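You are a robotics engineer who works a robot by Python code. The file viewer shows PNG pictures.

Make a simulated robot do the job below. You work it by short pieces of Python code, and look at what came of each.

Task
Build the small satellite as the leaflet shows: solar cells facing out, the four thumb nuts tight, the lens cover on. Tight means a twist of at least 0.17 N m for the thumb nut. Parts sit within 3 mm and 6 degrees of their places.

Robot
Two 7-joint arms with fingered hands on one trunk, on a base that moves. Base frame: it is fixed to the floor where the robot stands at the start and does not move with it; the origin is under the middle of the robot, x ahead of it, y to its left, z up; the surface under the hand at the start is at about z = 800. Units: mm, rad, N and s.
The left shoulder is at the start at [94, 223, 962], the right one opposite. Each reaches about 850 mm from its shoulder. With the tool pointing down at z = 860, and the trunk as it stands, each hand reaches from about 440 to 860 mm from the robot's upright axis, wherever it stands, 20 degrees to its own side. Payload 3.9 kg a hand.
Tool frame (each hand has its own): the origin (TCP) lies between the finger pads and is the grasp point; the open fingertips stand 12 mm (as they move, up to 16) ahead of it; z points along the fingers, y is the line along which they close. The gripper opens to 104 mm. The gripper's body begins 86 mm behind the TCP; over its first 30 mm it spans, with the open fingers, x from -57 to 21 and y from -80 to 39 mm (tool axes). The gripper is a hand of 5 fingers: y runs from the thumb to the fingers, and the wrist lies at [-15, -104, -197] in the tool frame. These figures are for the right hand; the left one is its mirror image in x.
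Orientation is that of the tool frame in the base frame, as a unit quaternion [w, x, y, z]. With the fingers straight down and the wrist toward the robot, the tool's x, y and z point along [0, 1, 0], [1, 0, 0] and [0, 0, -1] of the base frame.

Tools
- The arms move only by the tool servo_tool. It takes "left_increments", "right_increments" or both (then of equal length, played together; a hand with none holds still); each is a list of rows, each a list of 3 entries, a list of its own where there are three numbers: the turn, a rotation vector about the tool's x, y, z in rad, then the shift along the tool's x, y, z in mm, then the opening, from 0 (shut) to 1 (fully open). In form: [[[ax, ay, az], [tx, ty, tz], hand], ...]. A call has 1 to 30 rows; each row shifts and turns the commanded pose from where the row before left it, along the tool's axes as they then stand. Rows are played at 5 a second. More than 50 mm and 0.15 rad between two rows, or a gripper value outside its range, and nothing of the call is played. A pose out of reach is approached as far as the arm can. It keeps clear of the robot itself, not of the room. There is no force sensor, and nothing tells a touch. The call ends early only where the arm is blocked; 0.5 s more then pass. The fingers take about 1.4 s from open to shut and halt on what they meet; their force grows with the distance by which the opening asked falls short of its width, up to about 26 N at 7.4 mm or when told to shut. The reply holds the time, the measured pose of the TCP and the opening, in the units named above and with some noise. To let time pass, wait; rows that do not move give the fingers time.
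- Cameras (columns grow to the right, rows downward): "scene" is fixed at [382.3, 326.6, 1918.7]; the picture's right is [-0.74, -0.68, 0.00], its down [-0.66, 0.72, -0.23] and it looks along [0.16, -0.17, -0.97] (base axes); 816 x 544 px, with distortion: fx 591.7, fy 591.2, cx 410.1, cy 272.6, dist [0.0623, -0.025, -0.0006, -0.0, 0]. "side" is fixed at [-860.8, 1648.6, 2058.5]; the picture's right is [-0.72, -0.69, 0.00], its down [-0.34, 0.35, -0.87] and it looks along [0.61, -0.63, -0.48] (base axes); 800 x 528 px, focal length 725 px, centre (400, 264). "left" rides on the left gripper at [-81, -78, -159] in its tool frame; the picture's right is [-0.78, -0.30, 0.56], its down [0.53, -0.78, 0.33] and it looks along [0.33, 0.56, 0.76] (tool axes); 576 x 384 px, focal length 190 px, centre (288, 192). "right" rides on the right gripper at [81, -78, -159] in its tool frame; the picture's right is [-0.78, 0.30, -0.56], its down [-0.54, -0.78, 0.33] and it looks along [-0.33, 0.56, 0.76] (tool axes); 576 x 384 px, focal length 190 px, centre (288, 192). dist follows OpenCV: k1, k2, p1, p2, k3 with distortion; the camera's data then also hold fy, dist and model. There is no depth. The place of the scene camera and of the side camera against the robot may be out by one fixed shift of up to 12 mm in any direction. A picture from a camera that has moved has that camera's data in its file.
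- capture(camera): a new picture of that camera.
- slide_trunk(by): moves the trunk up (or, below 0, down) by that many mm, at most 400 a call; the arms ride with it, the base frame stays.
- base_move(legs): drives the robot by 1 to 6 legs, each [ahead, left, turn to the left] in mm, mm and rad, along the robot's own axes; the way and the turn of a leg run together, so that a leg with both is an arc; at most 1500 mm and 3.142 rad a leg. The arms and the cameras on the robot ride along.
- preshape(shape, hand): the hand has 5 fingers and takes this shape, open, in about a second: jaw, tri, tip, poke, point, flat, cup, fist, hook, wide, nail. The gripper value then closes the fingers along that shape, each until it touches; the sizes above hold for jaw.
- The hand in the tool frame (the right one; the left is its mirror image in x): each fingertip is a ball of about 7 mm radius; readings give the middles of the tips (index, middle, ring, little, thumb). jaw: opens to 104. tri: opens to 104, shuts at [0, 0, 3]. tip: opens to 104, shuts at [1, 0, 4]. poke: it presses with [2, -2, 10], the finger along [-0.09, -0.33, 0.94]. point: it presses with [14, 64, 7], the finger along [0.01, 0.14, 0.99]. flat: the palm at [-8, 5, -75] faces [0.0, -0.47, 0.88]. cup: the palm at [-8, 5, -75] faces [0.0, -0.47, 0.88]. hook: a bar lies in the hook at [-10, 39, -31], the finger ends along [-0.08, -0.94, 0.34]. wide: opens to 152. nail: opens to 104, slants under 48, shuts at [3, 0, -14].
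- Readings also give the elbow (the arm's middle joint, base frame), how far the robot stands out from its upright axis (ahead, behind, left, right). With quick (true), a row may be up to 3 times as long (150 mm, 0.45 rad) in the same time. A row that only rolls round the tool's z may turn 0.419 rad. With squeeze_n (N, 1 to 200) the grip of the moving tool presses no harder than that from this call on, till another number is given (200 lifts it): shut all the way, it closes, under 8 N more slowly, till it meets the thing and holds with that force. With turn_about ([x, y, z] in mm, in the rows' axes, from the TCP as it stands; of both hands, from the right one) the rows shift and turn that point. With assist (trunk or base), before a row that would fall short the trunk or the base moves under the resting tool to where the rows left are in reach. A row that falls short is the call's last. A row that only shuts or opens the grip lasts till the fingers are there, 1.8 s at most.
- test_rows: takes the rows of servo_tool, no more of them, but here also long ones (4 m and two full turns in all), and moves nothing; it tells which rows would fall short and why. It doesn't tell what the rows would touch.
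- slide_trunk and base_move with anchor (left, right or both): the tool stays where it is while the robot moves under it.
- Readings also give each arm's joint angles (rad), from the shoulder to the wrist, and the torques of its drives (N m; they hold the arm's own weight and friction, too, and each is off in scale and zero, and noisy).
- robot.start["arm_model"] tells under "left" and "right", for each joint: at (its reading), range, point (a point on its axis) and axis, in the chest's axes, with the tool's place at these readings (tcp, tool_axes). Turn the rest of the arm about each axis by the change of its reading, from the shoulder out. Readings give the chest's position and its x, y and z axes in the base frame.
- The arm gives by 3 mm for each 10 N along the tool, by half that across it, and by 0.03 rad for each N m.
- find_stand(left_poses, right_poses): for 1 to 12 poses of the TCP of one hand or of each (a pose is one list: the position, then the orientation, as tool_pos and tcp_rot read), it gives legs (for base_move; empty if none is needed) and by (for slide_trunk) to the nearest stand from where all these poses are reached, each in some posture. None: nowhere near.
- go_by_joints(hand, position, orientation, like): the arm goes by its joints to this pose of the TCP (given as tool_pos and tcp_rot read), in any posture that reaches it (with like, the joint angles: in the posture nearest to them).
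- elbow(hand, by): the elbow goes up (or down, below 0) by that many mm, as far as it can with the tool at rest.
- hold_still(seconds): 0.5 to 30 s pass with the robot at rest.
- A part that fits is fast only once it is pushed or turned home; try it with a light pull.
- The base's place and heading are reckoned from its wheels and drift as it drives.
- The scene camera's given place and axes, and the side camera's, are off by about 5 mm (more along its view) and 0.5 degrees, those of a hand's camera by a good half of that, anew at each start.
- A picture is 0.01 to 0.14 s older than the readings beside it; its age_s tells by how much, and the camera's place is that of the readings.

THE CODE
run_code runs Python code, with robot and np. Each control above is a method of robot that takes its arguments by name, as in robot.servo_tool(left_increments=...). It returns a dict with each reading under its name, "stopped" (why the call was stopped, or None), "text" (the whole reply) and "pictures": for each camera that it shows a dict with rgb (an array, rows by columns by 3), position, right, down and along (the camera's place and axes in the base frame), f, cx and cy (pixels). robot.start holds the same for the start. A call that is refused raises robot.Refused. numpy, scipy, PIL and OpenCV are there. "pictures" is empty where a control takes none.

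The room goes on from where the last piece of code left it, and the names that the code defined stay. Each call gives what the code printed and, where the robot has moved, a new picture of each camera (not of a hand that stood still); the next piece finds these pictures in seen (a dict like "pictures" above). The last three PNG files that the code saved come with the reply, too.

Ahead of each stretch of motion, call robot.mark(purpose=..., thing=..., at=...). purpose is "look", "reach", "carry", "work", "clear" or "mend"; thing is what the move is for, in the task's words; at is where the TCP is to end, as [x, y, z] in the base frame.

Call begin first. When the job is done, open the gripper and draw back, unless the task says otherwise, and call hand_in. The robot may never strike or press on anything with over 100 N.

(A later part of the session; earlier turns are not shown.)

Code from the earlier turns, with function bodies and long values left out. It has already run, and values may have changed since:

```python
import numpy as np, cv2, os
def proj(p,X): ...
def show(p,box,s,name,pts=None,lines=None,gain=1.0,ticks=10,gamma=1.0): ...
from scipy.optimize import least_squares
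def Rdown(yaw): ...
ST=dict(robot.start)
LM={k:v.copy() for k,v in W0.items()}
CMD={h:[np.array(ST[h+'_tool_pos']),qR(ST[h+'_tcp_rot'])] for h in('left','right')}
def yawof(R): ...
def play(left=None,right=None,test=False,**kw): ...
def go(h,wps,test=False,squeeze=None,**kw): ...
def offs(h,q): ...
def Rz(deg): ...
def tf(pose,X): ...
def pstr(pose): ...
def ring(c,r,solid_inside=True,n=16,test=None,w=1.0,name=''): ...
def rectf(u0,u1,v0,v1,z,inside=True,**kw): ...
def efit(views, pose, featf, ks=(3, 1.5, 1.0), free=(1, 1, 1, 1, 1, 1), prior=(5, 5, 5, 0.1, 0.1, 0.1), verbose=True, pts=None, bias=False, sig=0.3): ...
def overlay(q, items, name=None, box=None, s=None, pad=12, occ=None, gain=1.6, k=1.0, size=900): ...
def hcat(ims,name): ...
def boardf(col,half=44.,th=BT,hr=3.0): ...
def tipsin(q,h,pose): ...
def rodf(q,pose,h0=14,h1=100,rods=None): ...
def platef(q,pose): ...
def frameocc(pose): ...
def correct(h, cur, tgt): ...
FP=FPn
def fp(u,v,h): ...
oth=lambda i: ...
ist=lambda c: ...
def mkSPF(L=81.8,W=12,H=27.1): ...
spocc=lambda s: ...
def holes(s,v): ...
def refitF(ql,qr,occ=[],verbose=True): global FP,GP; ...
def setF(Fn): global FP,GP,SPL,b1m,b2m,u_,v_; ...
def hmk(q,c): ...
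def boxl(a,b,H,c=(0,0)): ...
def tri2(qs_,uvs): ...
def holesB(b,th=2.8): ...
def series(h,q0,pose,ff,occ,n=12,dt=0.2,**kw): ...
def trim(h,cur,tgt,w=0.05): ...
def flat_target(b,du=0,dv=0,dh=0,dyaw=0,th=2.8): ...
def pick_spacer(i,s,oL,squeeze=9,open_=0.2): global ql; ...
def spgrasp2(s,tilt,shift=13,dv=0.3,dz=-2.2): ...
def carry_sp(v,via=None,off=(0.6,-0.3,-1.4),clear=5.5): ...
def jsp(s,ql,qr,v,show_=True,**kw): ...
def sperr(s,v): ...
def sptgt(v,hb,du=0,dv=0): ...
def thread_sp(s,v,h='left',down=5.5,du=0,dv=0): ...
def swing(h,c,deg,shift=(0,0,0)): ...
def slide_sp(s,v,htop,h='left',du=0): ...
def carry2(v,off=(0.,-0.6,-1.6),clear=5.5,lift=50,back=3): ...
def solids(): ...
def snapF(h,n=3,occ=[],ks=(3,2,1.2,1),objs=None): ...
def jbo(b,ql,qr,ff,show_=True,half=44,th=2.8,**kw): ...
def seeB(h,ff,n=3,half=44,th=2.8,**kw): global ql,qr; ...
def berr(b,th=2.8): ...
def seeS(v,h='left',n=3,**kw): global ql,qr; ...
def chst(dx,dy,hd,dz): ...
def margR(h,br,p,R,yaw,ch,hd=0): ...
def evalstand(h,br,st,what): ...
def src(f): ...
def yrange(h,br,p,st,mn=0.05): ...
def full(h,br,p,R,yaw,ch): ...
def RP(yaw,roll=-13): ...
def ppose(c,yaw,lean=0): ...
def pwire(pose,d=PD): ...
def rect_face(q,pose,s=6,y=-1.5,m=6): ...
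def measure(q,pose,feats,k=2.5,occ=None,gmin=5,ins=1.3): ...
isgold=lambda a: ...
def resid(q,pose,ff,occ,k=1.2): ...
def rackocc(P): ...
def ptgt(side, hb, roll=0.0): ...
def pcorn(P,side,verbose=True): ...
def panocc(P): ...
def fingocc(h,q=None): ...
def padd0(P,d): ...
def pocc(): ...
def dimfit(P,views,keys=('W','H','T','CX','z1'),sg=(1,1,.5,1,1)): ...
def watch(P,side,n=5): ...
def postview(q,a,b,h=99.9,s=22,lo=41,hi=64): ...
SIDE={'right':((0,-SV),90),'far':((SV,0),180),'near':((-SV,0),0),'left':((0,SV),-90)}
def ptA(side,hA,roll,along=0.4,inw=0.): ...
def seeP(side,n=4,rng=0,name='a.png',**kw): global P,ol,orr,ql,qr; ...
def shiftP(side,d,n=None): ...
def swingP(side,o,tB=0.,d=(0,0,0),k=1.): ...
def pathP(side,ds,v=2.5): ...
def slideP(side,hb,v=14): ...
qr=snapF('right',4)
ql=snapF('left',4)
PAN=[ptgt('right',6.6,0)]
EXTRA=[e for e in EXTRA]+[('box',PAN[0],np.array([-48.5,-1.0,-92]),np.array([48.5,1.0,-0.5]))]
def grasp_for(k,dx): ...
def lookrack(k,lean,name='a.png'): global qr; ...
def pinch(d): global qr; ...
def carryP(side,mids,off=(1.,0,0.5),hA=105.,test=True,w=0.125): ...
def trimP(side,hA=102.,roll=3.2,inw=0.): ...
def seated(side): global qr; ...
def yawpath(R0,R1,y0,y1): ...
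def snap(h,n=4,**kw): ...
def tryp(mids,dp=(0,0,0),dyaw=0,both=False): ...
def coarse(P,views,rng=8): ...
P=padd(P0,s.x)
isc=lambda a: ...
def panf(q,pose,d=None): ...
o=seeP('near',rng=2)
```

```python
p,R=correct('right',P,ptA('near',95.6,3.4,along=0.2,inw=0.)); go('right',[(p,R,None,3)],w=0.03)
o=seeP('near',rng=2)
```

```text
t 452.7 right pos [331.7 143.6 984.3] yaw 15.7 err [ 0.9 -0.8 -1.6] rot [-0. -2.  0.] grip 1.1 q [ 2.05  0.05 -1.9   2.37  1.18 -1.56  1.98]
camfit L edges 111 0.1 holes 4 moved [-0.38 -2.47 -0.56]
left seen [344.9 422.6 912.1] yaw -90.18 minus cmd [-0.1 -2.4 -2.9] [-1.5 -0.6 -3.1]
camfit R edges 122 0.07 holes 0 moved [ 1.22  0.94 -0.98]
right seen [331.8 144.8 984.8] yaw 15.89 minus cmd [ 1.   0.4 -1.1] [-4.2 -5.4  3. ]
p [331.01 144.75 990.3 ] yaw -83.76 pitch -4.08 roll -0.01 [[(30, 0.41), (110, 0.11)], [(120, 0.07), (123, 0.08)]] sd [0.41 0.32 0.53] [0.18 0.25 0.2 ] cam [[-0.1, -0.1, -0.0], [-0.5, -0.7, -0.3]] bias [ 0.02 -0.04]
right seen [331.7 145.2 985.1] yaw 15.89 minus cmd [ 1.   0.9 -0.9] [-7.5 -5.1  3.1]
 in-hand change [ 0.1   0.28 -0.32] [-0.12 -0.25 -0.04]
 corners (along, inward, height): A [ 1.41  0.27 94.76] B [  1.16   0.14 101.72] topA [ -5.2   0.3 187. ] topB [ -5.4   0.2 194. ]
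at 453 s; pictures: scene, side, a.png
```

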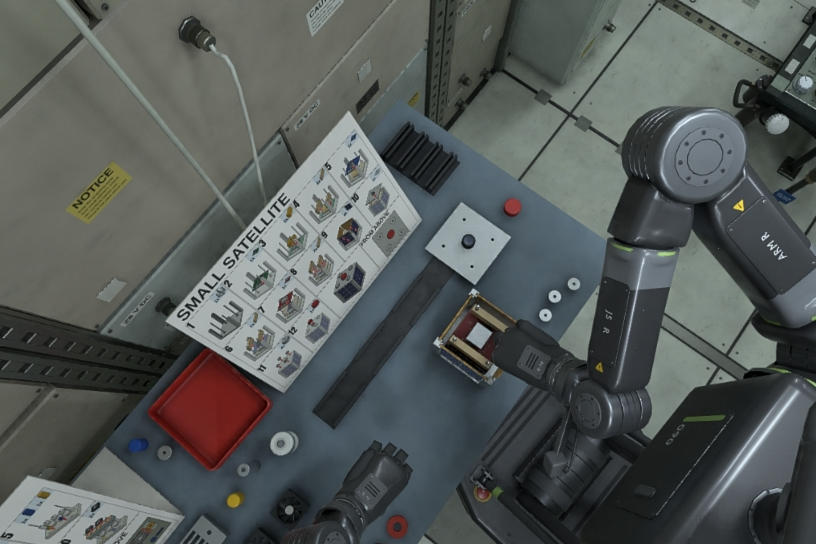

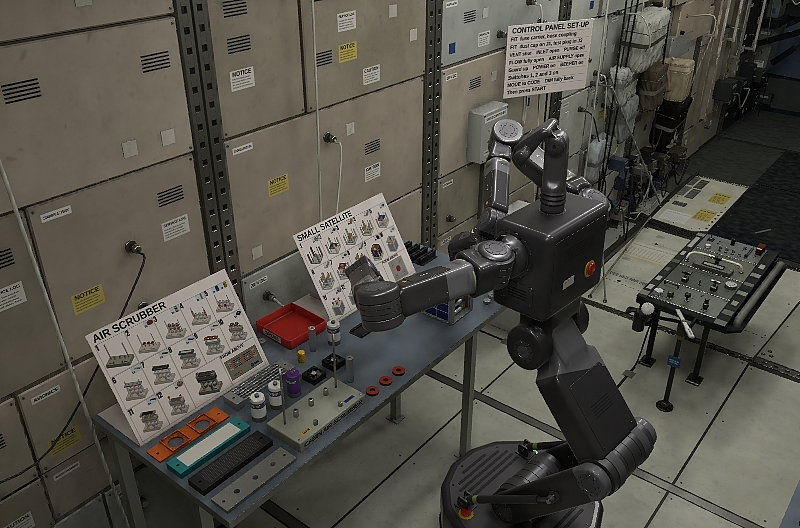

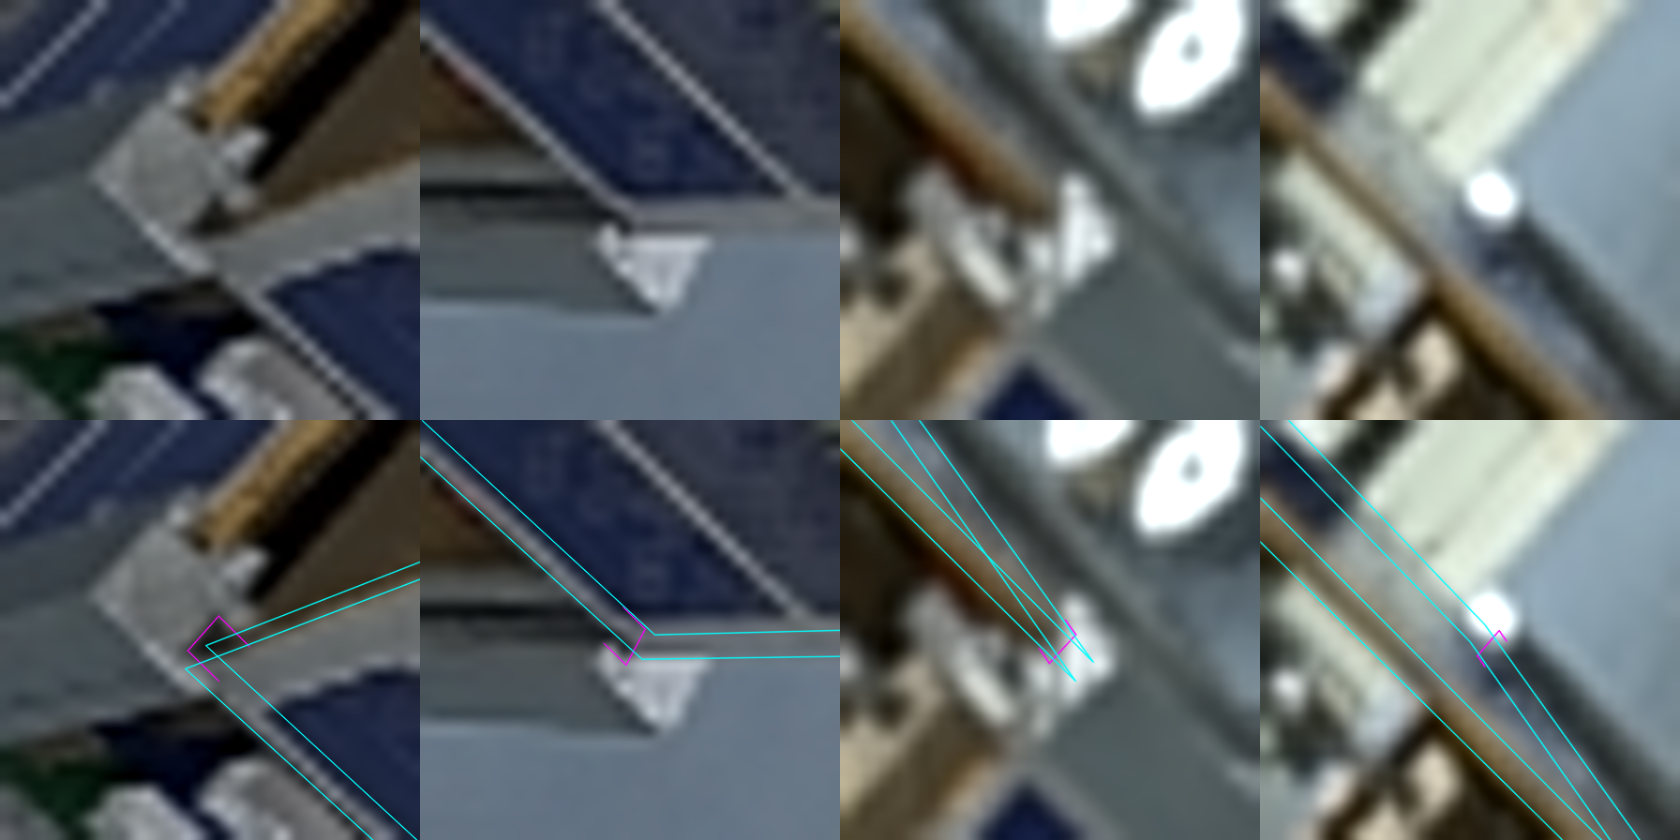

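```python
pathP('near',[[-1.3,-0.1,0.],[-1.3,-0.1,-4.2]],1.6)
o=seeP('near',rng=2)
```

```text
t 454.1 right pos [331.  144.3 980.1] yaw 15.7 err [ 0.5 -1.3 -1.6] rot [-1. -2. -1.] grip 0.3 q [ 2.04  0.04 -1.91  2.37  1.17 -1.56  2.  ]
camfit L edges 108 0.13 holes 4 moved [-0.27 -2.05 -0.46]
left seen [345.1 422.8 912.2] yaw -90.21 minus cmd [ 0.1 -2.2 -2.8] [-1.7 -0.7 -3.6]
camfit R edges 126 0.14 holes 3 moved [0.45 0.2  0.89]
right seen [330.6 146.  980.7] yaw 15.82 minus cmd [ 0.1  0.3 -1. ] [-0.4 -0.9  1.9]
p [329.39 146.43 985.42] yaw -83.60 pitch -3.99 roll 0.37 [[(36, 0.41), (108, 0.13)], [(123, 0.09), (127, 0.14)]] sd [0.38 0.35 0.55] [0.19 0.24 0.2 ] cam [[-0.0, -0.1, -0.1], [-0.5, -0.6, 0.3]] bias [ 0.03 -0.02]
right seen [330.8 146.2 980.4] yaw 15.75 minus cmd [ 0.2  0.6 -1.3] [-2.  -0.6  0.7]
 in-hand change [-0.77 -0.59 -0.19] [ 0.61 -0.25  0.28]
 corners (along, inward, height): A [-0.58 -0.67 89.95] B [-0.82 -0.52 96.76] topA [ -7.   -1.3 182.2] topB [ -7.3  -1.1 189. ]
at 454 s; pictures: scene, right, side, a.png
```

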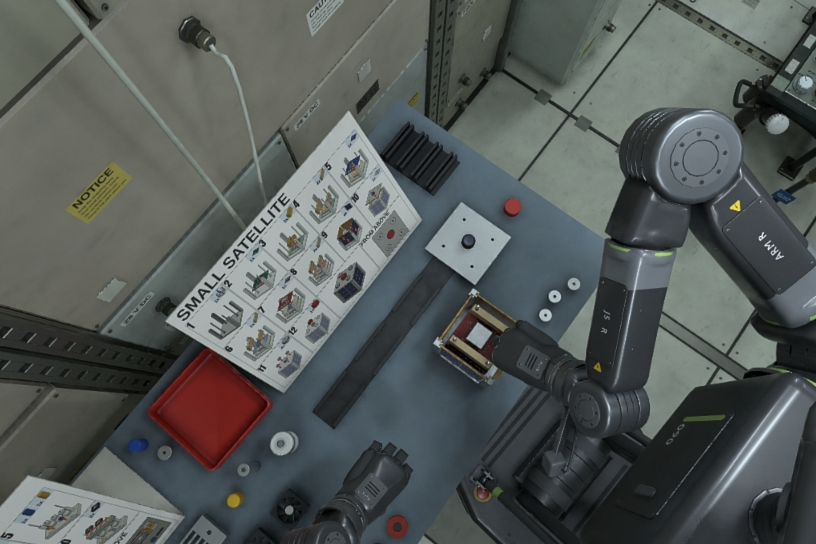

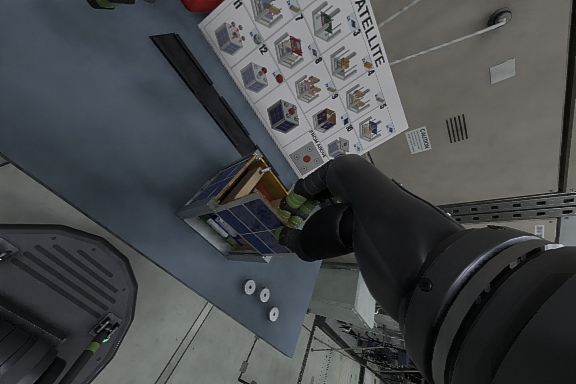

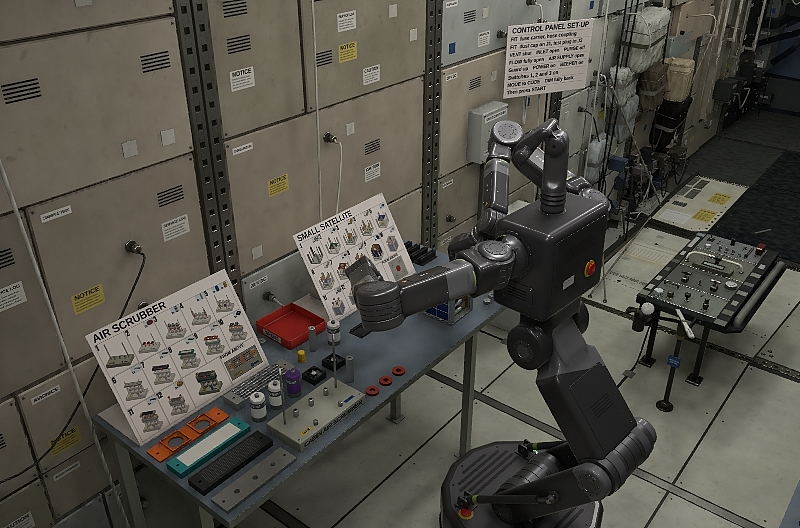

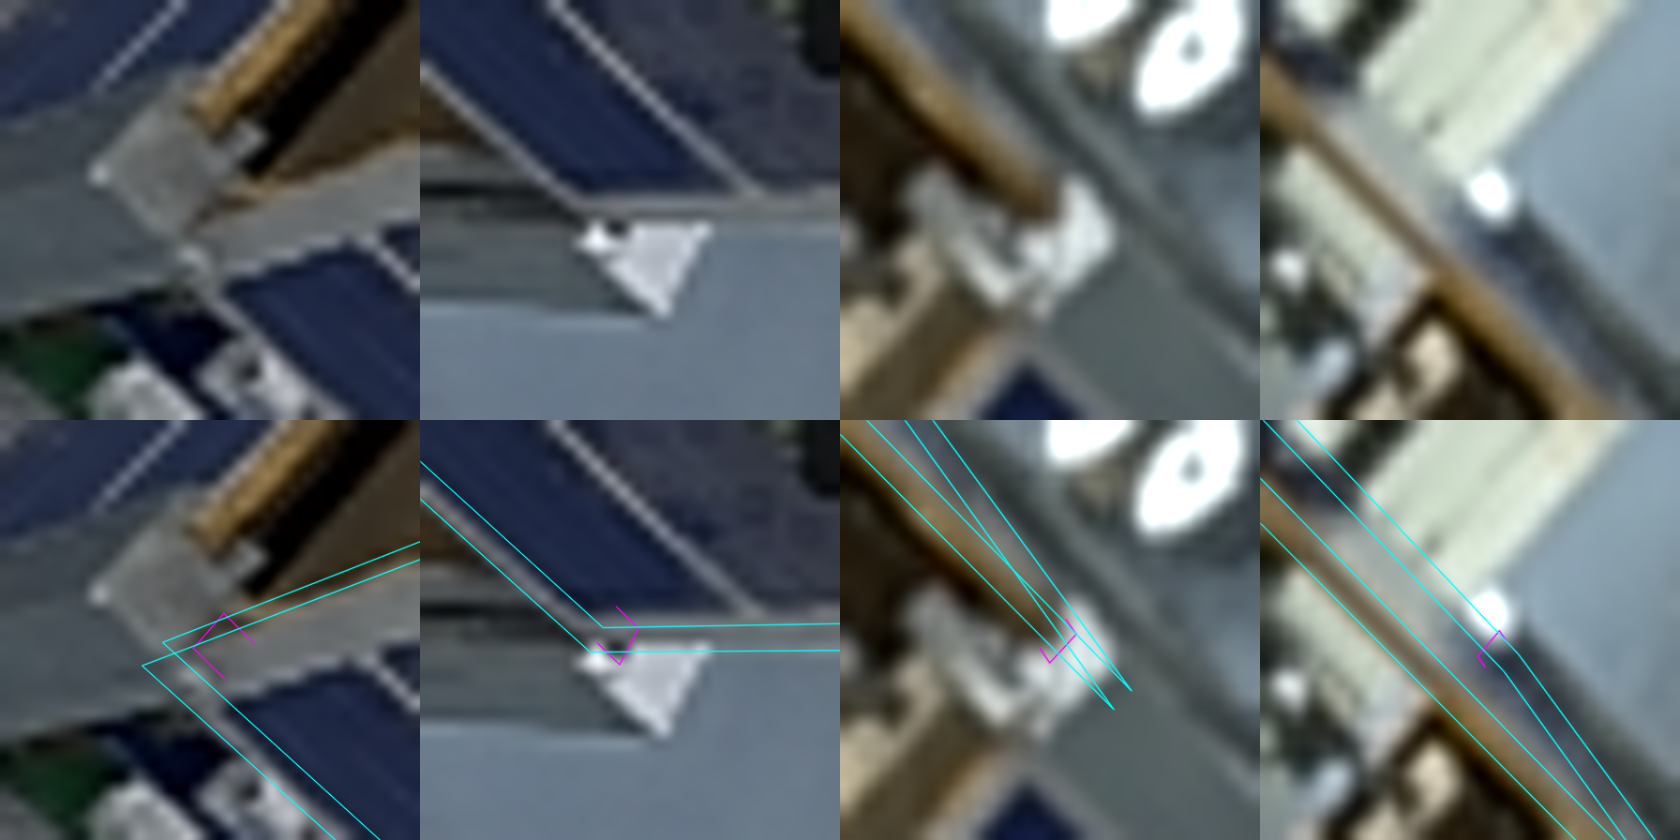

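```python
slideP('near',9.0)
o=seeP('near',name='b.png'); qr['st']=dict(ST); print(tipsin(qr,'right',FP)[[0,1,4]])
hcat([overlay(q,[(P,panf(q,P))],None,k=0,size=700,pad=25) for q in(ql,qr)],'a.png')
```

```text
t 456.5 right pos [332.4 137.6 897.3] yaw 15.6 err [-0.  -1.3 -0.3] rot [-0. -3.  1.] grip 1.6 q [ 1.76  0.08 -2.07  2.36  0.82 -1.61  2.07]
camfit L edges 104 0.22 holes 1 moved [-0.47 -2.82 -1.56]
left seen [344.5 422.5 910.8] yaw -90.19 minus cmd [-0.5 -2.5 -4.2] [-1.   1.6 -3.3]
camfit R edges 99 0.13 holes 0 moved [ 1.5  -0.18 -1.22]
right seen [332.7 139.4 895. ] yaw 15.65 minus cmd [ 0.3  0.5 -2.5] [ 1.7 -3.3  2. ]
p [331.3  139.82 901.16] yaw -84.02 pitch -0.09 roll -0.16 [[(18, 0.15), (106, 0.21)], [(99, 0.07), (98, 0.14)]] sd [0.38 0.23 0.61] [0.19 0.23 0.23] cam [[-0.3, 0.1, 0.2], [0.1, -0.6, -0.1]] bias [ 0.03 -0.02]
right seen [332.7 139.4 895.3] yaw 15.57 minus cmd [ 0.3  0.5 -2.3] [-0.  -1.5  0.6]
 in-hand change [-0.57 -0.08  0.89] [-0.22 -0.2  -0.33]
 corners (along, inward, height): A [-0.21 -0.01  8.79] B [-0.21 -0.58  8.94] topA [ -0.4   0.3 101.3] topB [ -0.4  -0.3 101.4]
[[-49.1   8.1  91.1]
 [-49.7  -8.7  94.7]
 [-62.2  -3.   93.4]]
at 457 s; pictures: scene, right, side, b.png, a.png
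```

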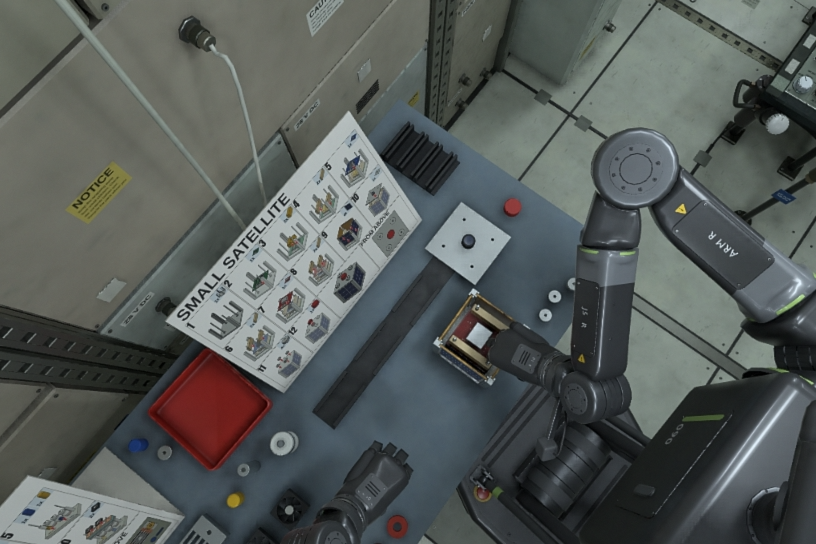

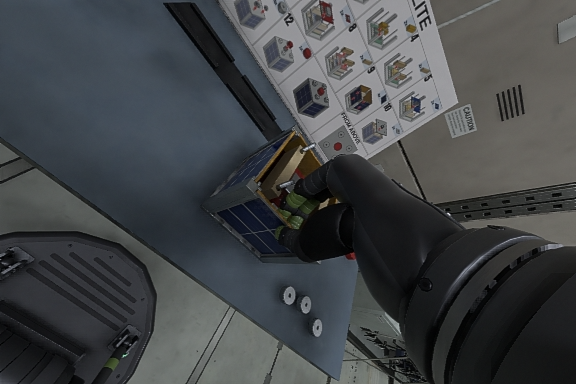

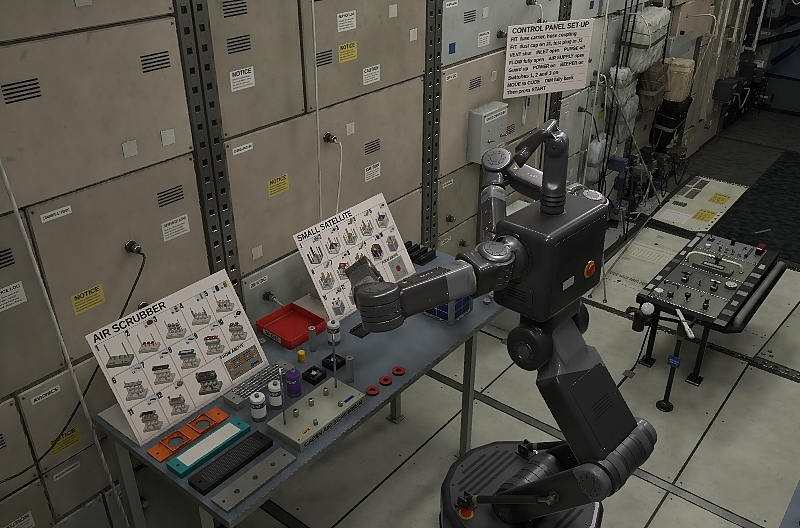

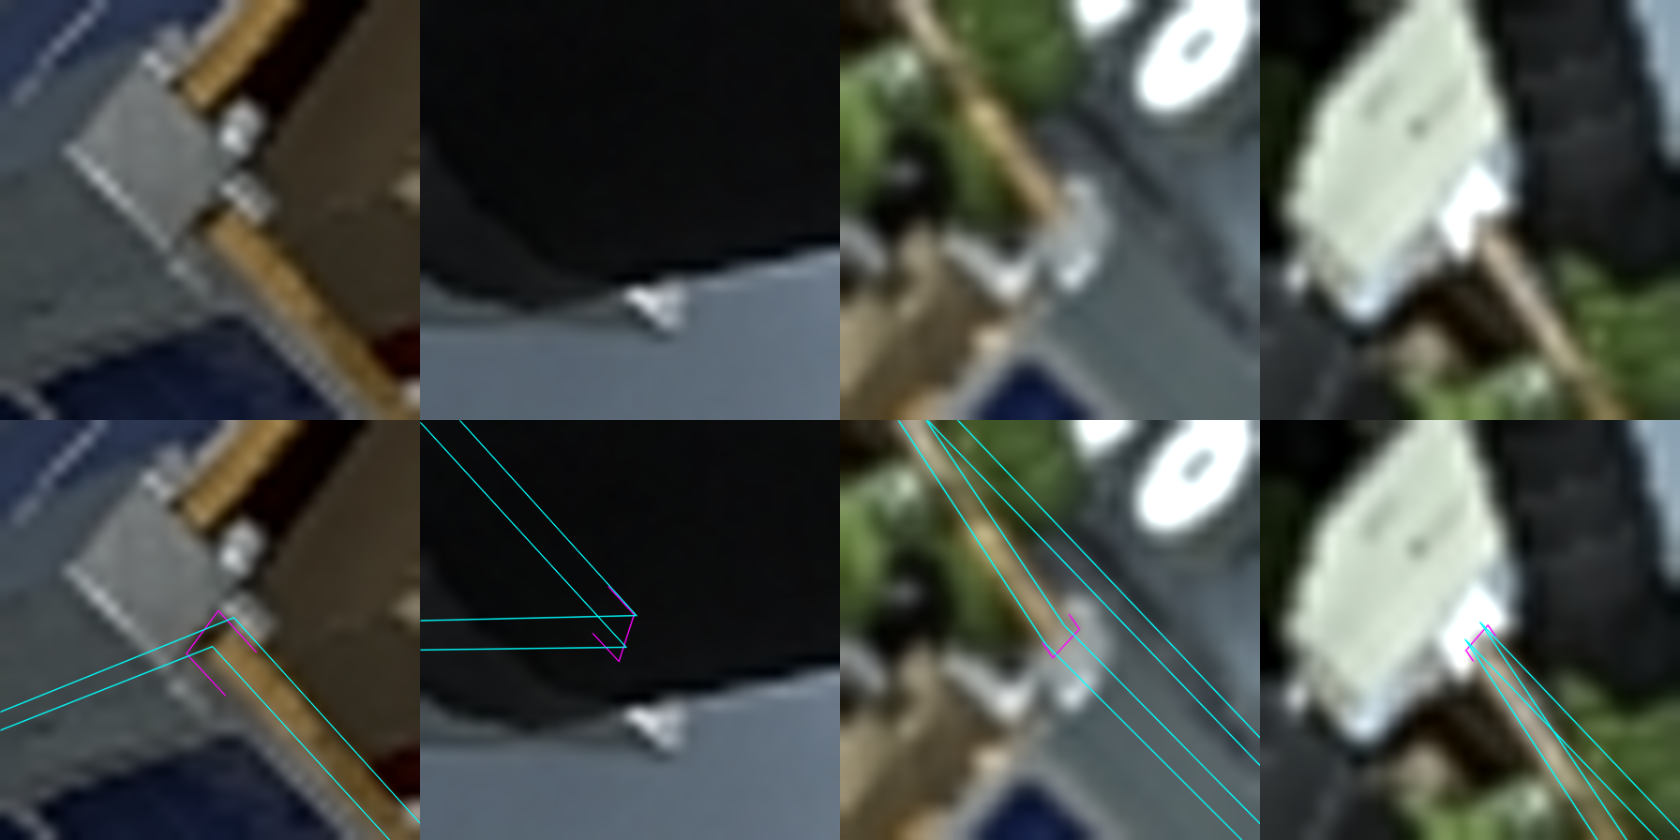

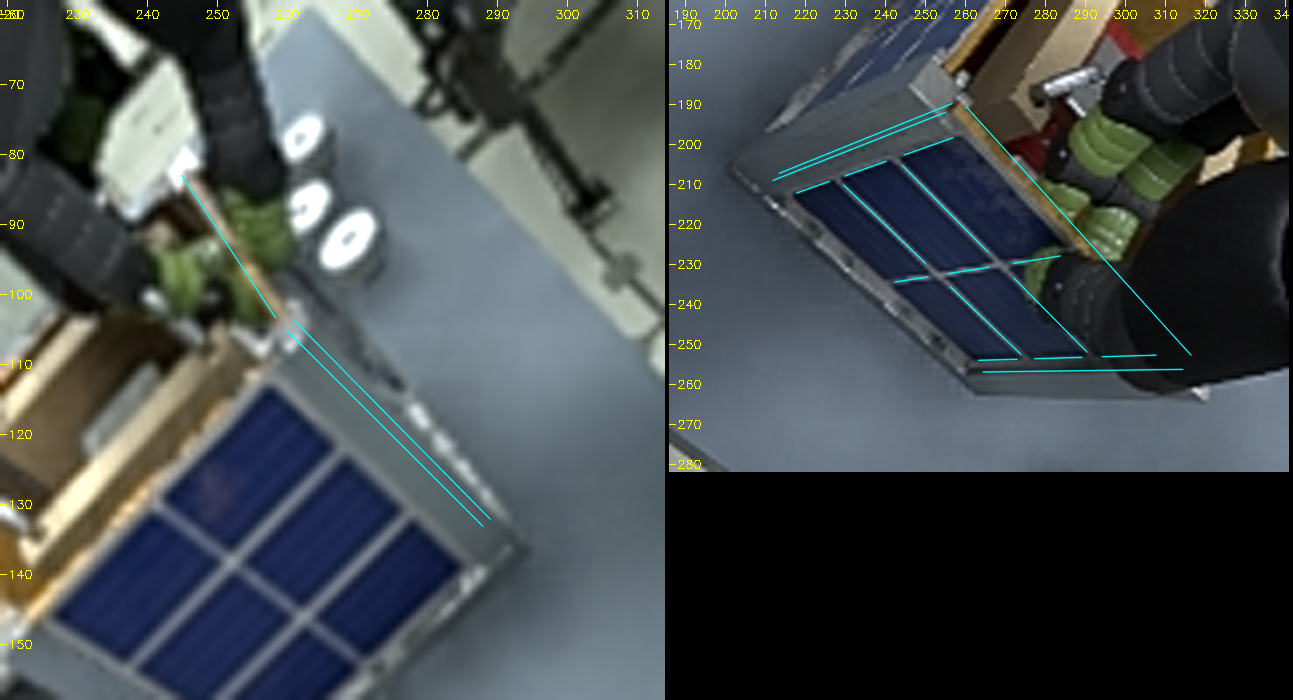

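```python
p0,R0=CMD['right']
robot.mark(purpose='clear',thing='solar panel',at=[float(x) for x in p0+[0,0,55]])
play(right=[(p0+[0,0,-1.0],R0,0.),(p0+[0,0,-1.0],R0,0.1),(p0+[0,0,-1.0],R0,0.1)])
seated('near')
PAN.append(ptgt('near',6.6,0)); EXTRA.append(('box',PAN[-1],np.array([-48.5,-1.0,-92]),np.array([48.5,1.0,-0.5])))
tc=np.mean([LM['top%d'%i] for i in(1,2,3,4)],0); print(tc,[LM['top%d'%i].round(2) for i in(1,2,3,4)])
p0,R0=CMD['right']; Rg=Rdown(95.3); g=np.array([tc[0]-1,tc[1]-0.3,823.5]); Rm=yawpath(R0,Rg,yawof(R0),95.3)
wp=[(p0+[0,0,62],None,None,20),(np.array([490,35,955.]),Rm(.75),0.3),(g+[0,0,24],Rg,0.42,28)]
robot.mark(purpose='reach',thing='top plate',at=[float(x) for x in g])
go('right',wp,blend=[12,45],w=0.14); print(ST['right_fingertips'])
qr=snap('right',5); offs('right',qr); ql=snap('left',5)
uv=proj(qr,tc)[0]; show(qr,(uv[0]-110,uv[1]-100,uv[0]+110,uv[1]+100),5,'a.png',gain=1.5,ticks=20);
```

```text
t 458.0 right pos [333.5 138.9 895.6] yaw 15.6 err [ 1.1 -0.  -1. ] rot [ 1. -4.  1.] grip 8.3 q [ 1.76  0.08 -2.07  2.35  0.81 -1.61  2.07]
camfit R edges 111 0.11 holes 3 moved [ 0.72  0.73 -1.4 ]
right seen [332.8 139.2 895.7] yaw 15.61 minus cmd [ 0.4  0.3 -0.8] [ 0.2 -1.   1.2]
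p [331.02 140.11 900.83] yaw -83.92 pitch -0.07 roll -0.18 n,med [(98, 0.07)] sd [0.44 0.21 0.66] [0.16 0.21 0.17] 
 corners (along, inward, height): A [-0.56 -0.36  8.47] B [-0.56 -0.76  8.59] topA [ -0.7  -0.1 101. ] topB [ -0.7  -0.5 101.1]
[524.5029721   10.44523834 811.34799913] [array([555.31,  47.41, 811.32]), array([561.42, -20.3 , 811.35]), array([487.58,  41.18, 811.38]), array([493.7 , -26.52, 811.34])]
t 462.3 right pos [525.2   9.6 846.4] yaw 95.3 err [ 1.7 -0.5 -1.1] rot [ 2. -2. -0.] grip 43.1 q [ 1.51  0.68 -1.88  1.39  2.24 -0.89 -1.29]
[[9.4, 28.8, 4.0], [-9.1, 29.5, 4.9], [-24.7, -7.2, -55.1], [-37.5, -8.0, -61.8], [0.2, -29.7, 2.6]]
snap right 5 0.06 [ 0.7  1.  -1.9] [ 0.8 -1.7  0.3]
right seen [527.2   9.9 846.8] yaw 95.17 minus cmd [ 3.7 -0.3 -0.7] [ 1.7  0.3 -2.3]
snap left 4 0.08 [ 0.3 -0.3 -0.2] [0.8 0.1 0.1]
at 462 s; pictures: scene, right, side, b.png, a.png
```

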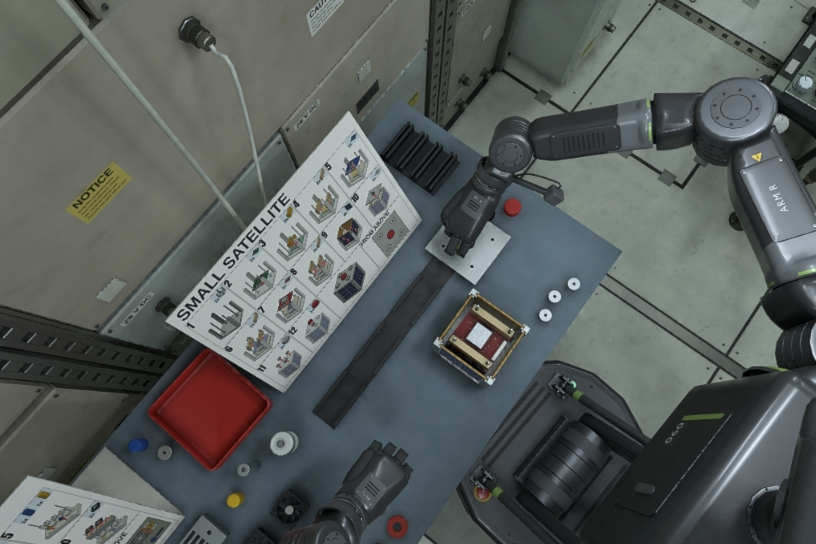

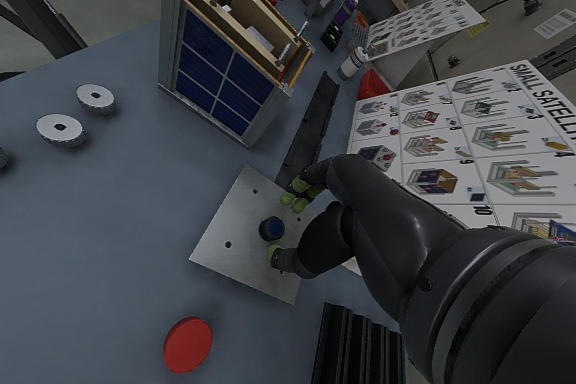

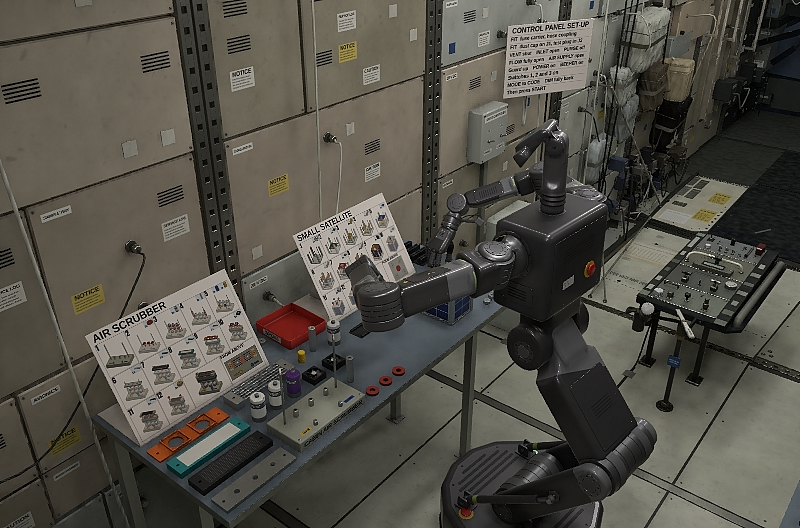

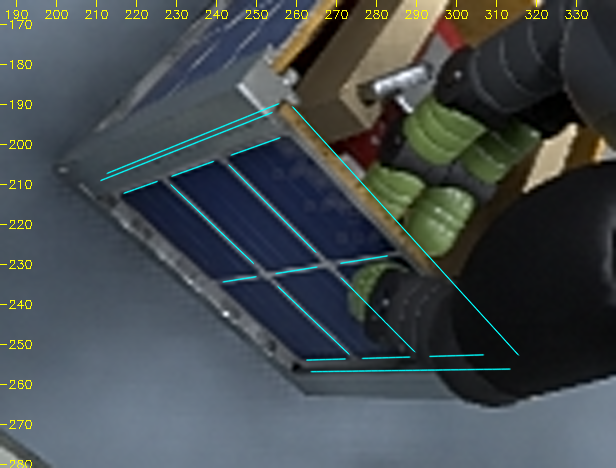

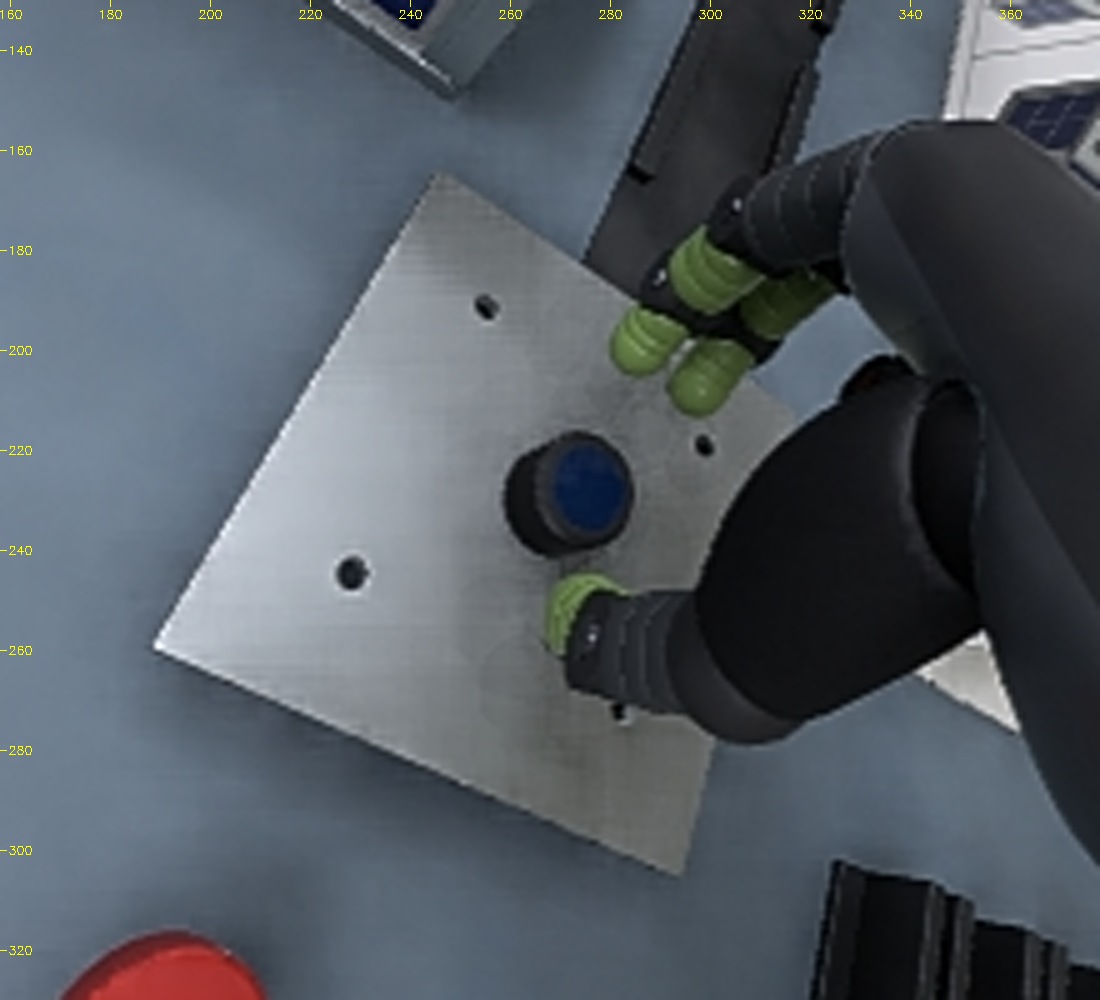

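```python
Fn=refitF(ql,qr,solids()); print(pstr(FP))
for side in SIDE:
    vs=[(ql,hmk(ql,'L')+frameocc(FP)+solids()[:12]),(qr,hmk(qr,'R')+frameocc(FP)+solids()[:12])]
    P_=ptgt(side,6.6,0); vs=[v for v in vs if ((v[0]['position']-P_[0])@P_[1])[1]<-10]
    if vs:
        print(side,end=' '); Pf=efit(vs,P_,panf,ks=(2,1.5,1),prior=(1,.3,3,.005,.005,.005)); pcorn(Pf,side)
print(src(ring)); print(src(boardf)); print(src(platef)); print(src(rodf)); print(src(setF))
uv=proj(ql,fp(0,0,70))[0]; c1=show(ql,(uv[0]-50,uv[1]-50,uv[0]+50,uv[1]+50),8,None,gain=1.6,ticks=20)
c2=show(qr,(20,70,130,160),8,None,gain=1.5,ticks=20); hcat([c1,c2],'b.png')
show(qr,(150,0,330,160),5,'a.png',gain=1.5,ticks=20);
```

```text
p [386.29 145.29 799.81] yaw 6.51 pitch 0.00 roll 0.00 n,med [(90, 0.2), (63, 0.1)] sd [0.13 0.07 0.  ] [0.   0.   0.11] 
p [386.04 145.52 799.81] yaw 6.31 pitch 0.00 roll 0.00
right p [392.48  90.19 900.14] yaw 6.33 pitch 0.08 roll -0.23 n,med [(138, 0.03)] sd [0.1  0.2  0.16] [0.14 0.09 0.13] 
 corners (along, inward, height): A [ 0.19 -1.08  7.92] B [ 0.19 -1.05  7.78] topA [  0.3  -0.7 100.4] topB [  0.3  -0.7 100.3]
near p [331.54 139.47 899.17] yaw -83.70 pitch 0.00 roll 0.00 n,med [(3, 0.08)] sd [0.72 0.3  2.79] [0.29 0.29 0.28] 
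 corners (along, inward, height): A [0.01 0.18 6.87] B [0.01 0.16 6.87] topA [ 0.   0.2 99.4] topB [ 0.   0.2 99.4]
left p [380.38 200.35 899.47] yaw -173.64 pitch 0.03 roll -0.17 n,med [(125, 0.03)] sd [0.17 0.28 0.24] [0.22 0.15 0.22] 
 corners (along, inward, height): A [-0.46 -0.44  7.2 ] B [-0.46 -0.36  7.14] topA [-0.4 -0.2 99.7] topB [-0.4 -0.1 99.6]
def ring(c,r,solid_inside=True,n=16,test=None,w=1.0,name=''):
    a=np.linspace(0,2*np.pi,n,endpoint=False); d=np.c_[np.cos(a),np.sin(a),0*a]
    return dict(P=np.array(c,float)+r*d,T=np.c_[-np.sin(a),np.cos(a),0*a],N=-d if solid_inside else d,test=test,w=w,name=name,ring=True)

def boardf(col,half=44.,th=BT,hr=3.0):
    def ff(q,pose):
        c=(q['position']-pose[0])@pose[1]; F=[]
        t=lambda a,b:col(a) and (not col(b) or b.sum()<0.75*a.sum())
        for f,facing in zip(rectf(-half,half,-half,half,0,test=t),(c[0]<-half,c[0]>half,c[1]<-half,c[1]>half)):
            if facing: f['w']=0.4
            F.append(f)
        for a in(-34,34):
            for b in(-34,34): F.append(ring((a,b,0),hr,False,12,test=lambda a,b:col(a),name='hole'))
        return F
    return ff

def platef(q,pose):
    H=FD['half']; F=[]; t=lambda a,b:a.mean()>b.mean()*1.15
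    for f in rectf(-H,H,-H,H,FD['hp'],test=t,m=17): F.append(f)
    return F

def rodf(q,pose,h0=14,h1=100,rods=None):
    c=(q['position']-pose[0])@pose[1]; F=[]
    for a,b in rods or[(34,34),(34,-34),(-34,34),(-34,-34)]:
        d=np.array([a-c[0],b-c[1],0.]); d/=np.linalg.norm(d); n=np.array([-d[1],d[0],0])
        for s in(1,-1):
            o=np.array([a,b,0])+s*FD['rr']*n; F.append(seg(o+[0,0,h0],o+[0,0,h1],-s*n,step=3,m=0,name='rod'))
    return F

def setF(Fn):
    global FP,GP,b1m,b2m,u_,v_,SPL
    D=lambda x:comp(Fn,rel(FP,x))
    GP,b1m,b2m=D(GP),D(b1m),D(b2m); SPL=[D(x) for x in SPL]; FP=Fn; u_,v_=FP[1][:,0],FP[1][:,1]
at 462 s; pictures: b.png, a.png
```

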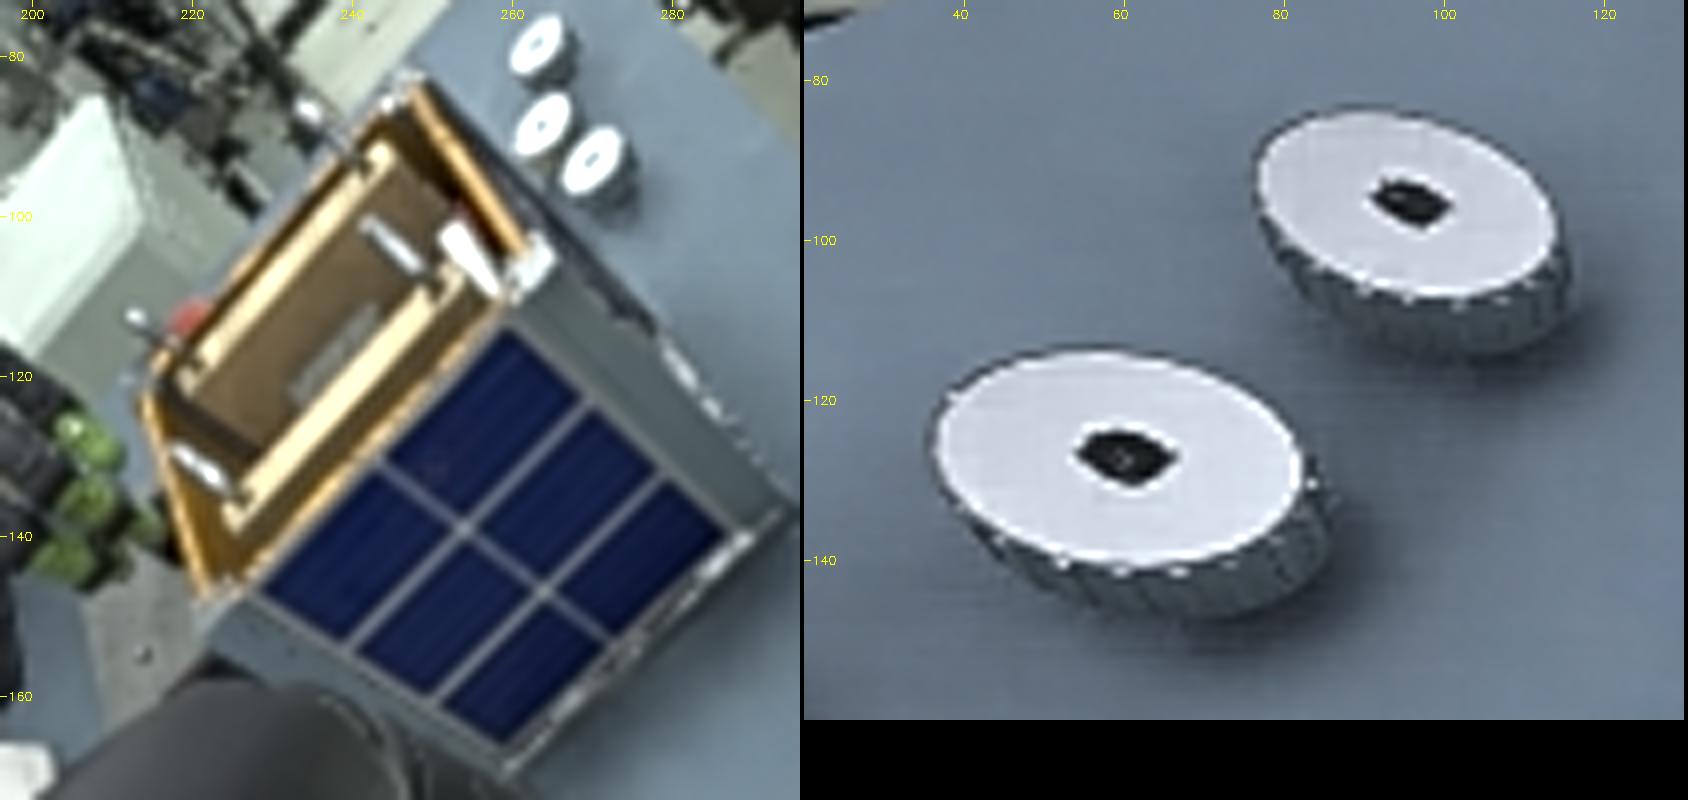

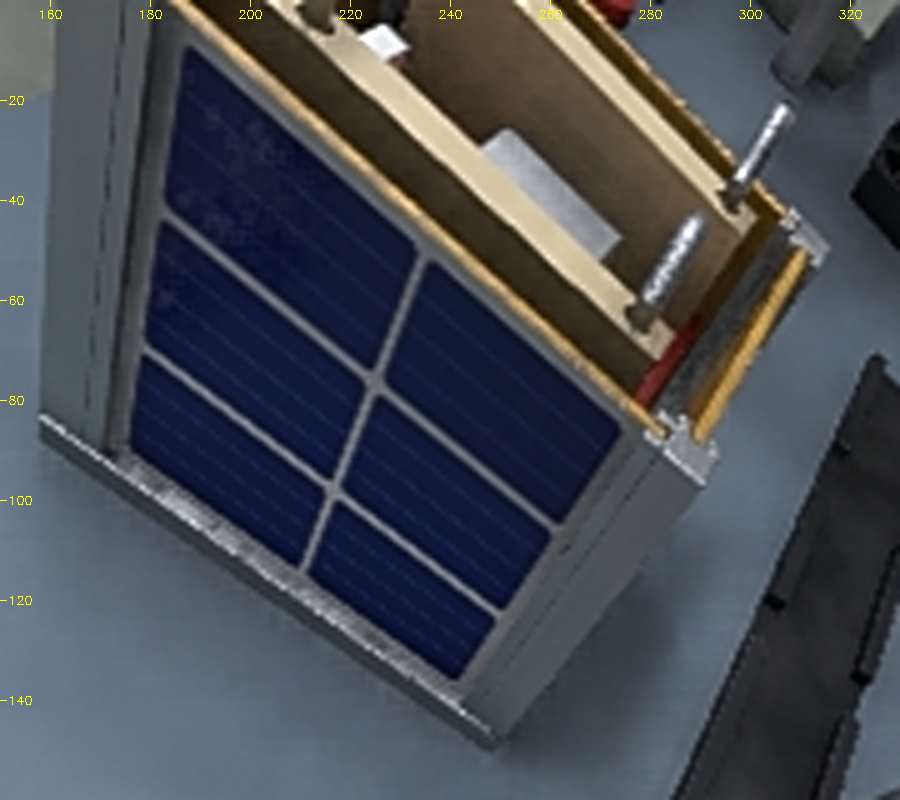

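```python
setF(Fn); SIDE=dict(SIDE); 
PAN=[ptgt(s,7.,0) for s in('right','far','left','near')]
isgrey=lambda a:a[2]<a[0]*1.17+2 and a.sum()>130
def topf(q,pose,hr=3.0,LR=13.,LH=14.):
    c=(q['position']-pose[0])@pose[1]; F=[]
    for f in rectf(-60,60,-60,60,0,step=2.5,m=3): F.append(f)
    for a in(-34,34):
        for b in(-34,34): F.append(ring((a,b,0),hr,False,12,test=lambda a,b:a.sum()>b.sum()*1.25,name='hole'))
    return F
TP=(tc.copy(),Rz(5.2)); oc=hmk(qr,'R')
TP=efit([(qr,oc)],TP,topf,ks=(2,1.5,1),prior=(1,1,.5,.003,.003,.02)); resid(qr,TP,topf,oc)
def cylfit(views,c,r,ztop,H=None,t=None,free=(1,1,1,1,1),sg=(3,3,2,1,2),ks=(2.5,1.5,1),R=np.eye(3),top_all=False):
    # silhouette of an upright cylinder: far half of the top ring, near half of the bottom ring, two sides; x=(cx,cy,ztop,r,H)
    x0=np.array([c[0],c[1],ztop,r,H],float); x=x0.copy(); fr=np.array(free,bool)
    def feats(q,x,xr):
        d=((q['position']-[xr[0],xr[1],xr[2]])@R); a0=np.arctan2(d[1],d[0]); F=[]
        def arc(a,z,name):
            dd=np.c_[np.cos(a),np.sin(a),0*a]; return dict(P=x[3]*dd+[0,0,z],T=np.c_[-np.sin(a),np.cos(a),0*a],N=-dd,test=t[name] if isinstance(t,dict) else t,w=1.,name=name,ring=True)
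        F.append(arc(a0+np.pi+np.linspace(-1.45,1.45,16),0,'top')); F.append(arc(a0+np.linspace(-1.4,1.4,16),-x[4],'bot'))
        if top_all: F.append(arc(a0+np.linspace(-1.4,1.4,14),0,'topn'))
        return F
    for k in ks:
        xr=x.copy(); M=[[(m[4],m[6],m[1],m[2],m[3]) for m in measure(q,(x[:3],R),feats(q,x,xr),k,oc)] for q,oc in views]
        def f(z):
            xx=x0.copy(); xx[fr]=z; r=[((xx-x0)/np.array(sg))[fr]]
            for (q,oc),m in zip(views,M):
                if not m: continue
                F=feats(q,xx,xr); X=np.array([F[a[0]]['P'][a[1]] for a in m]); e=((proj(q,tf((xx[:3],R),X))-np.array([a[2] for a in m]))*np.array([a[3] for a in m])).sum(1)/.3; r.append(e/(1+e**2)**.4*np.array([a[4] for a in m]))
            return np.concatenate(r)
        s=least_squares(f,x[fr],x_scale='jac'); x[fr]=s.x
    sd=np.sqrt(np.diag(np.linalg.inv(s.jac.T@s.jac))); print('cyl',x.round(2),'sd',sd.round(2),[len(m) for m in M]); return x,[((x[:3],R),feats(q,x,x)) for q,oc in views]
dark=lambda a,b:a.sum()*1.3<b.sum()
x,it=cylfit([(qr,oc)],tc,13,825.3,14,t=dark,free=(0,0,1,1,1))
x2,it2=cylfit([(qr,oc)],LM['nut2'],12,813.5,9,t={'top':lambda a,b:a.sum()>b.sum()*1.2,'topn':lambda a,b:a.sum()>b.sum()*1.2,'bot':None},free=(1,1,0,1,1),top_all=True)
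x1,it1=cylfit([(qr,oc)],LM['nut1'],12,813.5,9,t={'top':lambda a,b:a.sum()>b.sum()*1.2,'topn':lambda a,b:a.sum()>b.sum()*1.2,'bot':None},free=(1,1,0,1,1),top_all=True)
hcat([overlay(qr,it,None,size=500),overlay(qr,it1+it2,None,size=900)],'a.png'); print(LM['nut1'],LM['nut2'])
```

```text
p [524.72  10.61 811.08] yaw 5.25 pitch -0.06 roll -0.02 n,med [(153, 0.07)] sd [0.05 0.05 0.17] [0.13 0.13 0.05] 
{'near0': (46, -0.02), 'far1': (7, -0.0), 'right2': (46, -0.01), 'left3': (21, -0.04), 'hole4': (12, -0.16), 'hole5': (12, 0.03), 'hole7': (9, 0.19)}
cyl [524.5   10.45 826.21  12.75  14.2 ] sd [0.39 0.18 0.81] [32]
cyl [334.22 -19.62 813.5   11.55  10.36] sd [0.08 0.07 0.05 0.29] [44]
cyl [324.29  19.66 813.5   11.56   9.98] sd [0.08 0.08 0.06 0.3 ] [43]
[324.0572901   19.73339901 813.54280289] [334.10709174 -19.60540146 813.56640932]
at 462 s; pictures: a.png
```

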